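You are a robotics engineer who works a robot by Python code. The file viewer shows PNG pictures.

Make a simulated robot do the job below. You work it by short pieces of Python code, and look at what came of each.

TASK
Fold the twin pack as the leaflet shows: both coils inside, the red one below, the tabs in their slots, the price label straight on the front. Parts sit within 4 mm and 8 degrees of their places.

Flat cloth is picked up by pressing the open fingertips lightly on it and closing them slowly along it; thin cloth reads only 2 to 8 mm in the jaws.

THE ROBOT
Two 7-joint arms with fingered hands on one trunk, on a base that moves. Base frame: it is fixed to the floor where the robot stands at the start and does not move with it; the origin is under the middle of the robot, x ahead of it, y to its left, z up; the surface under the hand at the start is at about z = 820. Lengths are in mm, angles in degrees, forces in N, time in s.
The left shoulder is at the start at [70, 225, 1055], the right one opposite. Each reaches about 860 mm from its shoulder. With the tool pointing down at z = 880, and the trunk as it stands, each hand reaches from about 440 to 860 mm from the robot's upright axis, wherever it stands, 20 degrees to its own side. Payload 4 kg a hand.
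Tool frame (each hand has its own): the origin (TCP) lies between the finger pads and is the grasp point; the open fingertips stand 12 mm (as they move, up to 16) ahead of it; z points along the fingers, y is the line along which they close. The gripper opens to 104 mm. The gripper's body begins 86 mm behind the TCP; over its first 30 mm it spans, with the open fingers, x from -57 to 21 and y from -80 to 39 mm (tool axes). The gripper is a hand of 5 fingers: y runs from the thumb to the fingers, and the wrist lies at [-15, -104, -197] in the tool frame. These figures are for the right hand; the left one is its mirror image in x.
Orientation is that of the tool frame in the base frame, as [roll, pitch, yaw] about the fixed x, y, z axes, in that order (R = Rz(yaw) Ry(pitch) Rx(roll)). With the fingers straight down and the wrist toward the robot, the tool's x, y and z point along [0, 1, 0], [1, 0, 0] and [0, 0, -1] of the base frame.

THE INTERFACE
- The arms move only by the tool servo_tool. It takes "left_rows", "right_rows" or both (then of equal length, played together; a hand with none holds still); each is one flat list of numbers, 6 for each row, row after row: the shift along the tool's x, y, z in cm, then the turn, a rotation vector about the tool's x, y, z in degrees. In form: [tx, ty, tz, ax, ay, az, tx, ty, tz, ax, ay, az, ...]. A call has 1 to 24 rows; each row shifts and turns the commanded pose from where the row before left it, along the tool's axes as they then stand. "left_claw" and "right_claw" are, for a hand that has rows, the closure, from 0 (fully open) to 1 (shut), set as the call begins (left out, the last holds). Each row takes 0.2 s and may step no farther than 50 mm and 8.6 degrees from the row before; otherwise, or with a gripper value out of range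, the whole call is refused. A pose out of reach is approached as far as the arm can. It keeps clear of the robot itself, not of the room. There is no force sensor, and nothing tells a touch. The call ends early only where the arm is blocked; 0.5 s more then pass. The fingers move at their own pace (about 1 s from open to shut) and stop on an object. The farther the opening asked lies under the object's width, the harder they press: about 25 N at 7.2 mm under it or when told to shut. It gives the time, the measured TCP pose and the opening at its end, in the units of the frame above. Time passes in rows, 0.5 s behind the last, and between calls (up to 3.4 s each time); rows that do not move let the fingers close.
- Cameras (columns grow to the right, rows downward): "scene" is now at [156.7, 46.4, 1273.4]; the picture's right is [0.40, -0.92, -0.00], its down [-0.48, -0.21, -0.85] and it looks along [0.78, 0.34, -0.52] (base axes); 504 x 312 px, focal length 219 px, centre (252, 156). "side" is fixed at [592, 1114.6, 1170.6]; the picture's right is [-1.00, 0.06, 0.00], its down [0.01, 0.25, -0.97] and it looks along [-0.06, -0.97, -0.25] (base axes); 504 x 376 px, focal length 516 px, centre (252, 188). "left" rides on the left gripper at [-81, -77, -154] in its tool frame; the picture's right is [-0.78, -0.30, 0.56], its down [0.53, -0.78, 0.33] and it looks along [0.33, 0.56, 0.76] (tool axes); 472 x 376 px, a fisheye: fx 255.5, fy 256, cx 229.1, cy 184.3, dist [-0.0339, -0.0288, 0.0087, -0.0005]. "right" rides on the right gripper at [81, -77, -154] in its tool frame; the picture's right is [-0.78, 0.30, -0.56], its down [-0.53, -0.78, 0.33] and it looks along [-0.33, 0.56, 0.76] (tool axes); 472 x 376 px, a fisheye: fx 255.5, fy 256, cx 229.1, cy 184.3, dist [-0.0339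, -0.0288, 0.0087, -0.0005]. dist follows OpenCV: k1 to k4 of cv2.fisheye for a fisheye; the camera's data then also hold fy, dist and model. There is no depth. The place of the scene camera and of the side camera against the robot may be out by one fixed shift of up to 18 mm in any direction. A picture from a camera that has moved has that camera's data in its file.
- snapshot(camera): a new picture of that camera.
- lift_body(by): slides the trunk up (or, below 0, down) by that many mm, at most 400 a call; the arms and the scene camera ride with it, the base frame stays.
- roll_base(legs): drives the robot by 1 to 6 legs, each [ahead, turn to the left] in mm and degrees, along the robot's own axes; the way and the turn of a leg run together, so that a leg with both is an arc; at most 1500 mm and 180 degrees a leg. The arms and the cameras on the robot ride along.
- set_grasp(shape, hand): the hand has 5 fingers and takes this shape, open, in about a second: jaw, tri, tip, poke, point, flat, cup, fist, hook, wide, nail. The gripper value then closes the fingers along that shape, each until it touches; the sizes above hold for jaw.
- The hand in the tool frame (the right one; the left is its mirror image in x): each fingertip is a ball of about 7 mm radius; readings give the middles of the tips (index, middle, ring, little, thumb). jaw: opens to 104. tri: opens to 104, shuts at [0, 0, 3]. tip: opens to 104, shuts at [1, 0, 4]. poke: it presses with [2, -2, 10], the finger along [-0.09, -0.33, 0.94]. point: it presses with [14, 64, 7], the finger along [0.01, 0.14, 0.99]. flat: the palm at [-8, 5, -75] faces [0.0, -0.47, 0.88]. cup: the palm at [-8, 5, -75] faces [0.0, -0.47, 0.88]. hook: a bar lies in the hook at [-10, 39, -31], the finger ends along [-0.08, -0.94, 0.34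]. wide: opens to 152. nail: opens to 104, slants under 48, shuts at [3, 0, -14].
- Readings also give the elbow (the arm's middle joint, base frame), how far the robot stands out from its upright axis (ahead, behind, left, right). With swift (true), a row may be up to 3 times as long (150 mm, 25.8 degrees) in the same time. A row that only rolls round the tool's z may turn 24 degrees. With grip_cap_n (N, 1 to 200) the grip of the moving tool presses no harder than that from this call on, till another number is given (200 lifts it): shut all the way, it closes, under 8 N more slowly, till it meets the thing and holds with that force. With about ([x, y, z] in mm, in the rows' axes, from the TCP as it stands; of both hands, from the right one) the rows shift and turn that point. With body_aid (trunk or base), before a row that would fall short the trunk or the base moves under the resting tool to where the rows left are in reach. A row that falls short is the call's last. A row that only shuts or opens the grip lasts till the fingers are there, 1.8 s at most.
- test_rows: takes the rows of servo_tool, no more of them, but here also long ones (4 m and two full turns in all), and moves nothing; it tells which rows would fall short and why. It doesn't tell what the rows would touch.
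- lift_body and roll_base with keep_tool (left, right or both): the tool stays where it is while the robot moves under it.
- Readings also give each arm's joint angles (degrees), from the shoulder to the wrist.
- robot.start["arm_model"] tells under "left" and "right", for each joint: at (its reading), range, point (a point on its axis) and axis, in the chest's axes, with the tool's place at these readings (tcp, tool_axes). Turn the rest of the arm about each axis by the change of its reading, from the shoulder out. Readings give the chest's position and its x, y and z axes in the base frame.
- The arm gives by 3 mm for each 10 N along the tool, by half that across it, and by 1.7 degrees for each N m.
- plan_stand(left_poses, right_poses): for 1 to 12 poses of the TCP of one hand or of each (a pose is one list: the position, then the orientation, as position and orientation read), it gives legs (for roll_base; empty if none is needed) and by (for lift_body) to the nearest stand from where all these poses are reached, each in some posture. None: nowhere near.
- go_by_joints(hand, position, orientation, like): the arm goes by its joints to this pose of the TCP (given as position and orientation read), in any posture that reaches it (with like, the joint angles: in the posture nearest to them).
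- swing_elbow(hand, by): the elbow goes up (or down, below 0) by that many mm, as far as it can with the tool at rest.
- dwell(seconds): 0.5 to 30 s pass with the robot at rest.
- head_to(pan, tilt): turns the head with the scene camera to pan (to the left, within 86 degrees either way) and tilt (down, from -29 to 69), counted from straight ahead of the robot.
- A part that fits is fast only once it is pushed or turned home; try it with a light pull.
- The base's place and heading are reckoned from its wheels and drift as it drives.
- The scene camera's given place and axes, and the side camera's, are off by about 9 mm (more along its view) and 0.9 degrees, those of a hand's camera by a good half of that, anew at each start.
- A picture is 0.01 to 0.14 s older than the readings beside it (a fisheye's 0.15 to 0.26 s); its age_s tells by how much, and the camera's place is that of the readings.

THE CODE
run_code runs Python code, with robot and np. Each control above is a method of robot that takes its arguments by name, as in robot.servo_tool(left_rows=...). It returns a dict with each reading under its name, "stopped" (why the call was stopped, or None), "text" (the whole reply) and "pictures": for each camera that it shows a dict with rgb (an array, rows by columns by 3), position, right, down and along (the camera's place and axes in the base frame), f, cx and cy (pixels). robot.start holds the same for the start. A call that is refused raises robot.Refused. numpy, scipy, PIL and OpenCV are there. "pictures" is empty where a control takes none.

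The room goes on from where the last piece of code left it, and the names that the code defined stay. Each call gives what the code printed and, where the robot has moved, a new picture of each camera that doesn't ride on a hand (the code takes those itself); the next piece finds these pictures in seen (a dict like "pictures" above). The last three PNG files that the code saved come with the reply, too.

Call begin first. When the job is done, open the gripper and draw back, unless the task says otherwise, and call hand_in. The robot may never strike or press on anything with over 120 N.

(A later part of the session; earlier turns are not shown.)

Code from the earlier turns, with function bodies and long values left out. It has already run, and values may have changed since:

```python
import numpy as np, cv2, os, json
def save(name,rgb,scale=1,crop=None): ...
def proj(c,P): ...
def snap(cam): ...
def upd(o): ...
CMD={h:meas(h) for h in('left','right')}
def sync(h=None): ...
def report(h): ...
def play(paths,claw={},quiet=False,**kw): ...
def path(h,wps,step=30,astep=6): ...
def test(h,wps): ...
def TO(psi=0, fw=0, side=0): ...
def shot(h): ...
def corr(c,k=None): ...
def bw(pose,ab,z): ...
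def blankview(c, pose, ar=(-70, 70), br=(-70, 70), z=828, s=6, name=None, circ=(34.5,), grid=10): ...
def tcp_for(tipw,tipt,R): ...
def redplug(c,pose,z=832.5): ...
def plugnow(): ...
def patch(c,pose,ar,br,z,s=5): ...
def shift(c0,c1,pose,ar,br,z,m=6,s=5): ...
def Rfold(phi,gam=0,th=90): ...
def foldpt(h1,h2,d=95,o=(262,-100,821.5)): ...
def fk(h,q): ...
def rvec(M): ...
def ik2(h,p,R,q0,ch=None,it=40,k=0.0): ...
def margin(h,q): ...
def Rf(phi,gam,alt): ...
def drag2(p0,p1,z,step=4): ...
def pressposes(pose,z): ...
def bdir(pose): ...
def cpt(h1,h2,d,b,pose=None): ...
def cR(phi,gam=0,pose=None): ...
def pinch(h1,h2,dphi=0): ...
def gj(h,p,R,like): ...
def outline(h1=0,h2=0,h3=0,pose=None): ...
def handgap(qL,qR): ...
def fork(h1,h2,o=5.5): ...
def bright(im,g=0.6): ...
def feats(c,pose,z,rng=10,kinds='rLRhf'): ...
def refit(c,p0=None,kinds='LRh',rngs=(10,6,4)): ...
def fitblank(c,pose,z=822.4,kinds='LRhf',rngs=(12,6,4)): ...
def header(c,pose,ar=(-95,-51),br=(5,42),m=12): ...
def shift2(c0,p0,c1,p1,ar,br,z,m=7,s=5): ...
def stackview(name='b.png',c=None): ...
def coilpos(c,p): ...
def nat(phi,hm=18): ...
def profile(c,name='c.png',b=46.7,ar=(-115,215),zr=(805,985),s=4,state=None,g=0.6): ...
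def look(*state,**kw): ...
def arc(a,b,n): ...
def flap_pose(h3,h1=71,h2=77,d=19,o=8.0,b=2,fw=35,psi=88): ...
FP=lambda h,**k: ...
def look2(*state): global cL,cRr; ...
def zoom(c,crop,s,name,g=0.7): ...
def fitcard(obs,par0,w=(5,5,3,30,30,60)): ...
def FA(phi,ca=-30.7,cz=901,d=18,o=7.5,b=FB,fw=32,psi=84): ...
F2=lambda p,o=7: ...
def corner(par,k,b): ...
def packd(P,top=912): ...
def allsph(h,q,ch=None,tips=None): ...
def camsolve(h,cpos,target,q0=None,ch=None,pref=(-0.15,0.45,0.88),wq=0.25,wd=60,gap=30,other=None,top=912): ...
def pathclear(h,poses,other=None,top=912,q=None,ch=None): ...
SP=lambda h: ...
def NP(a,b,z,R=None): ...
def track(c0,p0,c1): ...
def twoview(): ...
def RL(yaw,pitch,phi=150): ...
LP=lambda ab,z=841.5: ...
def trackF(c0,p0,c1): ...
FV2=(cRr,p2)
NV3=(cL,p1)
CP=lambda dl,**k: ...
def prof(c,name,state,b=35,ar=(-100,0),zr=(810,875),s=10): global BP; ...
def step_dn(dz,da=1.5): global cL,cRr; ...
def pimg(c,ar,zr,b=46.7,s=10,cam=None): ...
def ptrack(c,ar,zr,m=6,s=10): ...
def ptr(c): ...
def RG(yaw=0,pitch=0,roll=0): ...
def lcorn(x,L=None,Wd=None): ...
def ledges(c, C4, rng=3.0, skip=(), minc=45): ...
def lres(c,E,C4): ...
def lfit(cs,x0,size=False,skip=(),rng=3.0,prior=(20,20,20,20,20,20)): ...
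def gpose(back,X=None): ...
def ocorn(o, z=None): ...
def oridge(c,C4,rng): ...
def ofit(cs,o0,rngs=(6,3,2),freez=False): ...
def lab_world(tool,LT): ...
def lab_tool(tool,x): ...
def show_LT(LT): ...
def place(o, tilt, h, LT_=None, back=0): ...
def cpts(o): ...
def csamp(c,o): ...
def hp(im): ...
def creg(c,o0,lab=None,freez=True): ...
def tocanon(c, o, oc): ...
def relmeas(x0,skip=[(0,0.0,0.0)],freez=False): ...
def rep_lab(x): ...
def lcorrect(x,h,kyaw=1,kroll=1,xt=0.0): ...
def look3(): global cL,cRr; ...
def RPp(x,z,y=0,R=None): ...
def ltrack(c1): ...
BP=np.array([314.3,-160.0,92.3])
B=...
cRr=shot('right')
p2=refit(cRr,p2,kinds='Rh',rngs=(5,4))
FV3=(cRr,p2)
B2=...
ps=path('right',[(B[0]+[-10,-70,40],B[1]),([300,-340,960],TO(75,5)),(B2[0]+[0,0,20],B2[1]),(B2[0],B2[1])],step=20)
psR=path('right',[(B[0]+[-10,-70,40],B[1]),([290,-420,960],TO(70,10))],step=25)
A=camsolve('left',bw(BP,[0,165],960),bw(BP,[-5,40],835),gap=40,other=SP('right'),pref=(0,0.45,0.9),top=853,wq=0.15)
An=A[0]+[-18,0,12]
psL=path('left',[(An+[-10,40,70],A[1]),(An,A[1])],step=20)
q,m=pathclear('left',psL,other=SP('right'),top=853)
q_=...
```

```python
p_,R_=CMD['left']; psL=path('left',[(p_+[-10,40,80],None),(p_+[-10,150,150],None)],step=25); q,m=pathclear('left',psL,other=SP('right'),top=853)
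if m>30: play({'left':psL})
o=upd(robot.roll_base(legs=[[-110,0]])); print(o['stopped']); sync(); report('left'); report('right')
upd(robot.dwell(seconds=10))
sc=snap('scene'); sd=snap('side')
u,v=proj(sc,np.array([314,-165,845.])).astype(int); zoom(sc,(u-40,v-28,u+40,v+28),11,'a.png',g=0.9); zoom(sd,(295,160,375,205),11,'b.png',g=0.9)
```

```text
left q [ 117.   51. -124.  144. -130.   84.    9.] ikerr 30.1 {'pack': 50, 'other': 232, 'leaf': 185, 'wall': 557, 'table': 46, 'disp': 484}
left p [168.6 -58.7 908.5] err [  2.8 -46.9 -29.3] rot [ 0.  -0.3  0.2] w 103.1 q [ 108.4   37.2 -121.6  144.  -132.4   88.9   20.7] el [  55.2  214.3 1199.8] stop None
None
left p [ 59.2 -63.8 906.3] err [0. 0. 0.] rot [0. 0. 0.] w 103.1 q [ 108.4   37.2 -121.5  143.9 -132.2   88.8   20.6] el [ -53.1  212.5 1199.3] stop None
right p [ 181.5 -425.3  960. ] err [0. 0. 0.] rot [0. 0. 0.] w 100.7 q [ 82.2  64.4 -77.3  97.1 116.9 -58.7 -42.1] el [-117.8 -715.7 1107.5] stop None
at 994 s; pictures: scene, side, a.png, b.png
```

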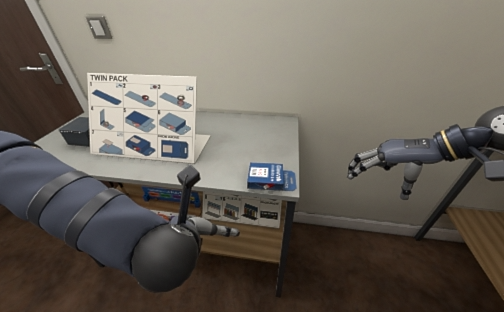

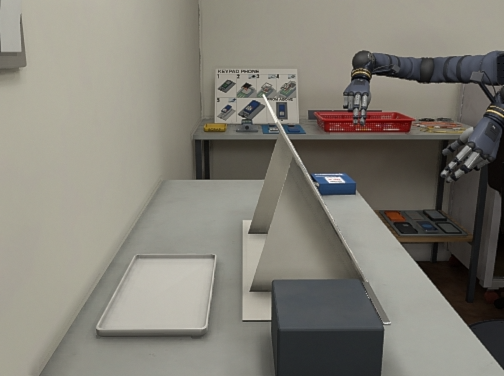

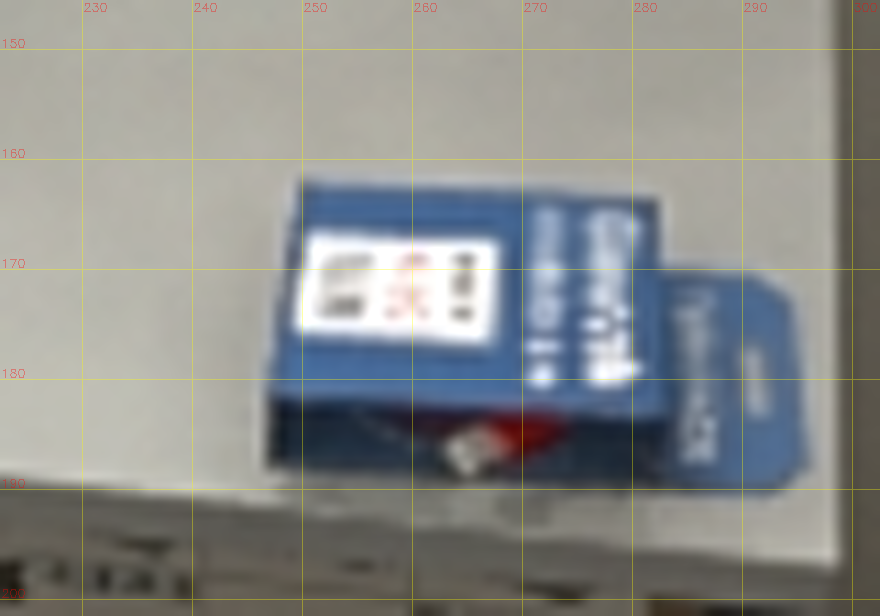

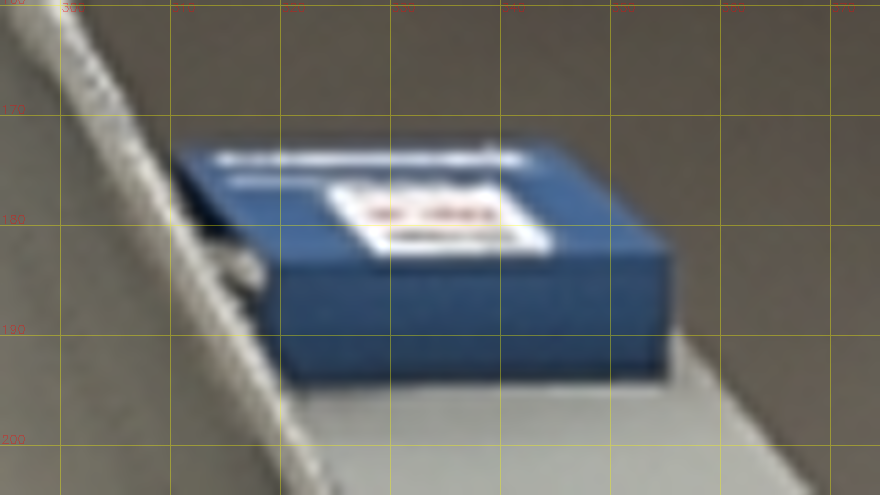

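Request:
hand_in()

```text
Handed in.
```

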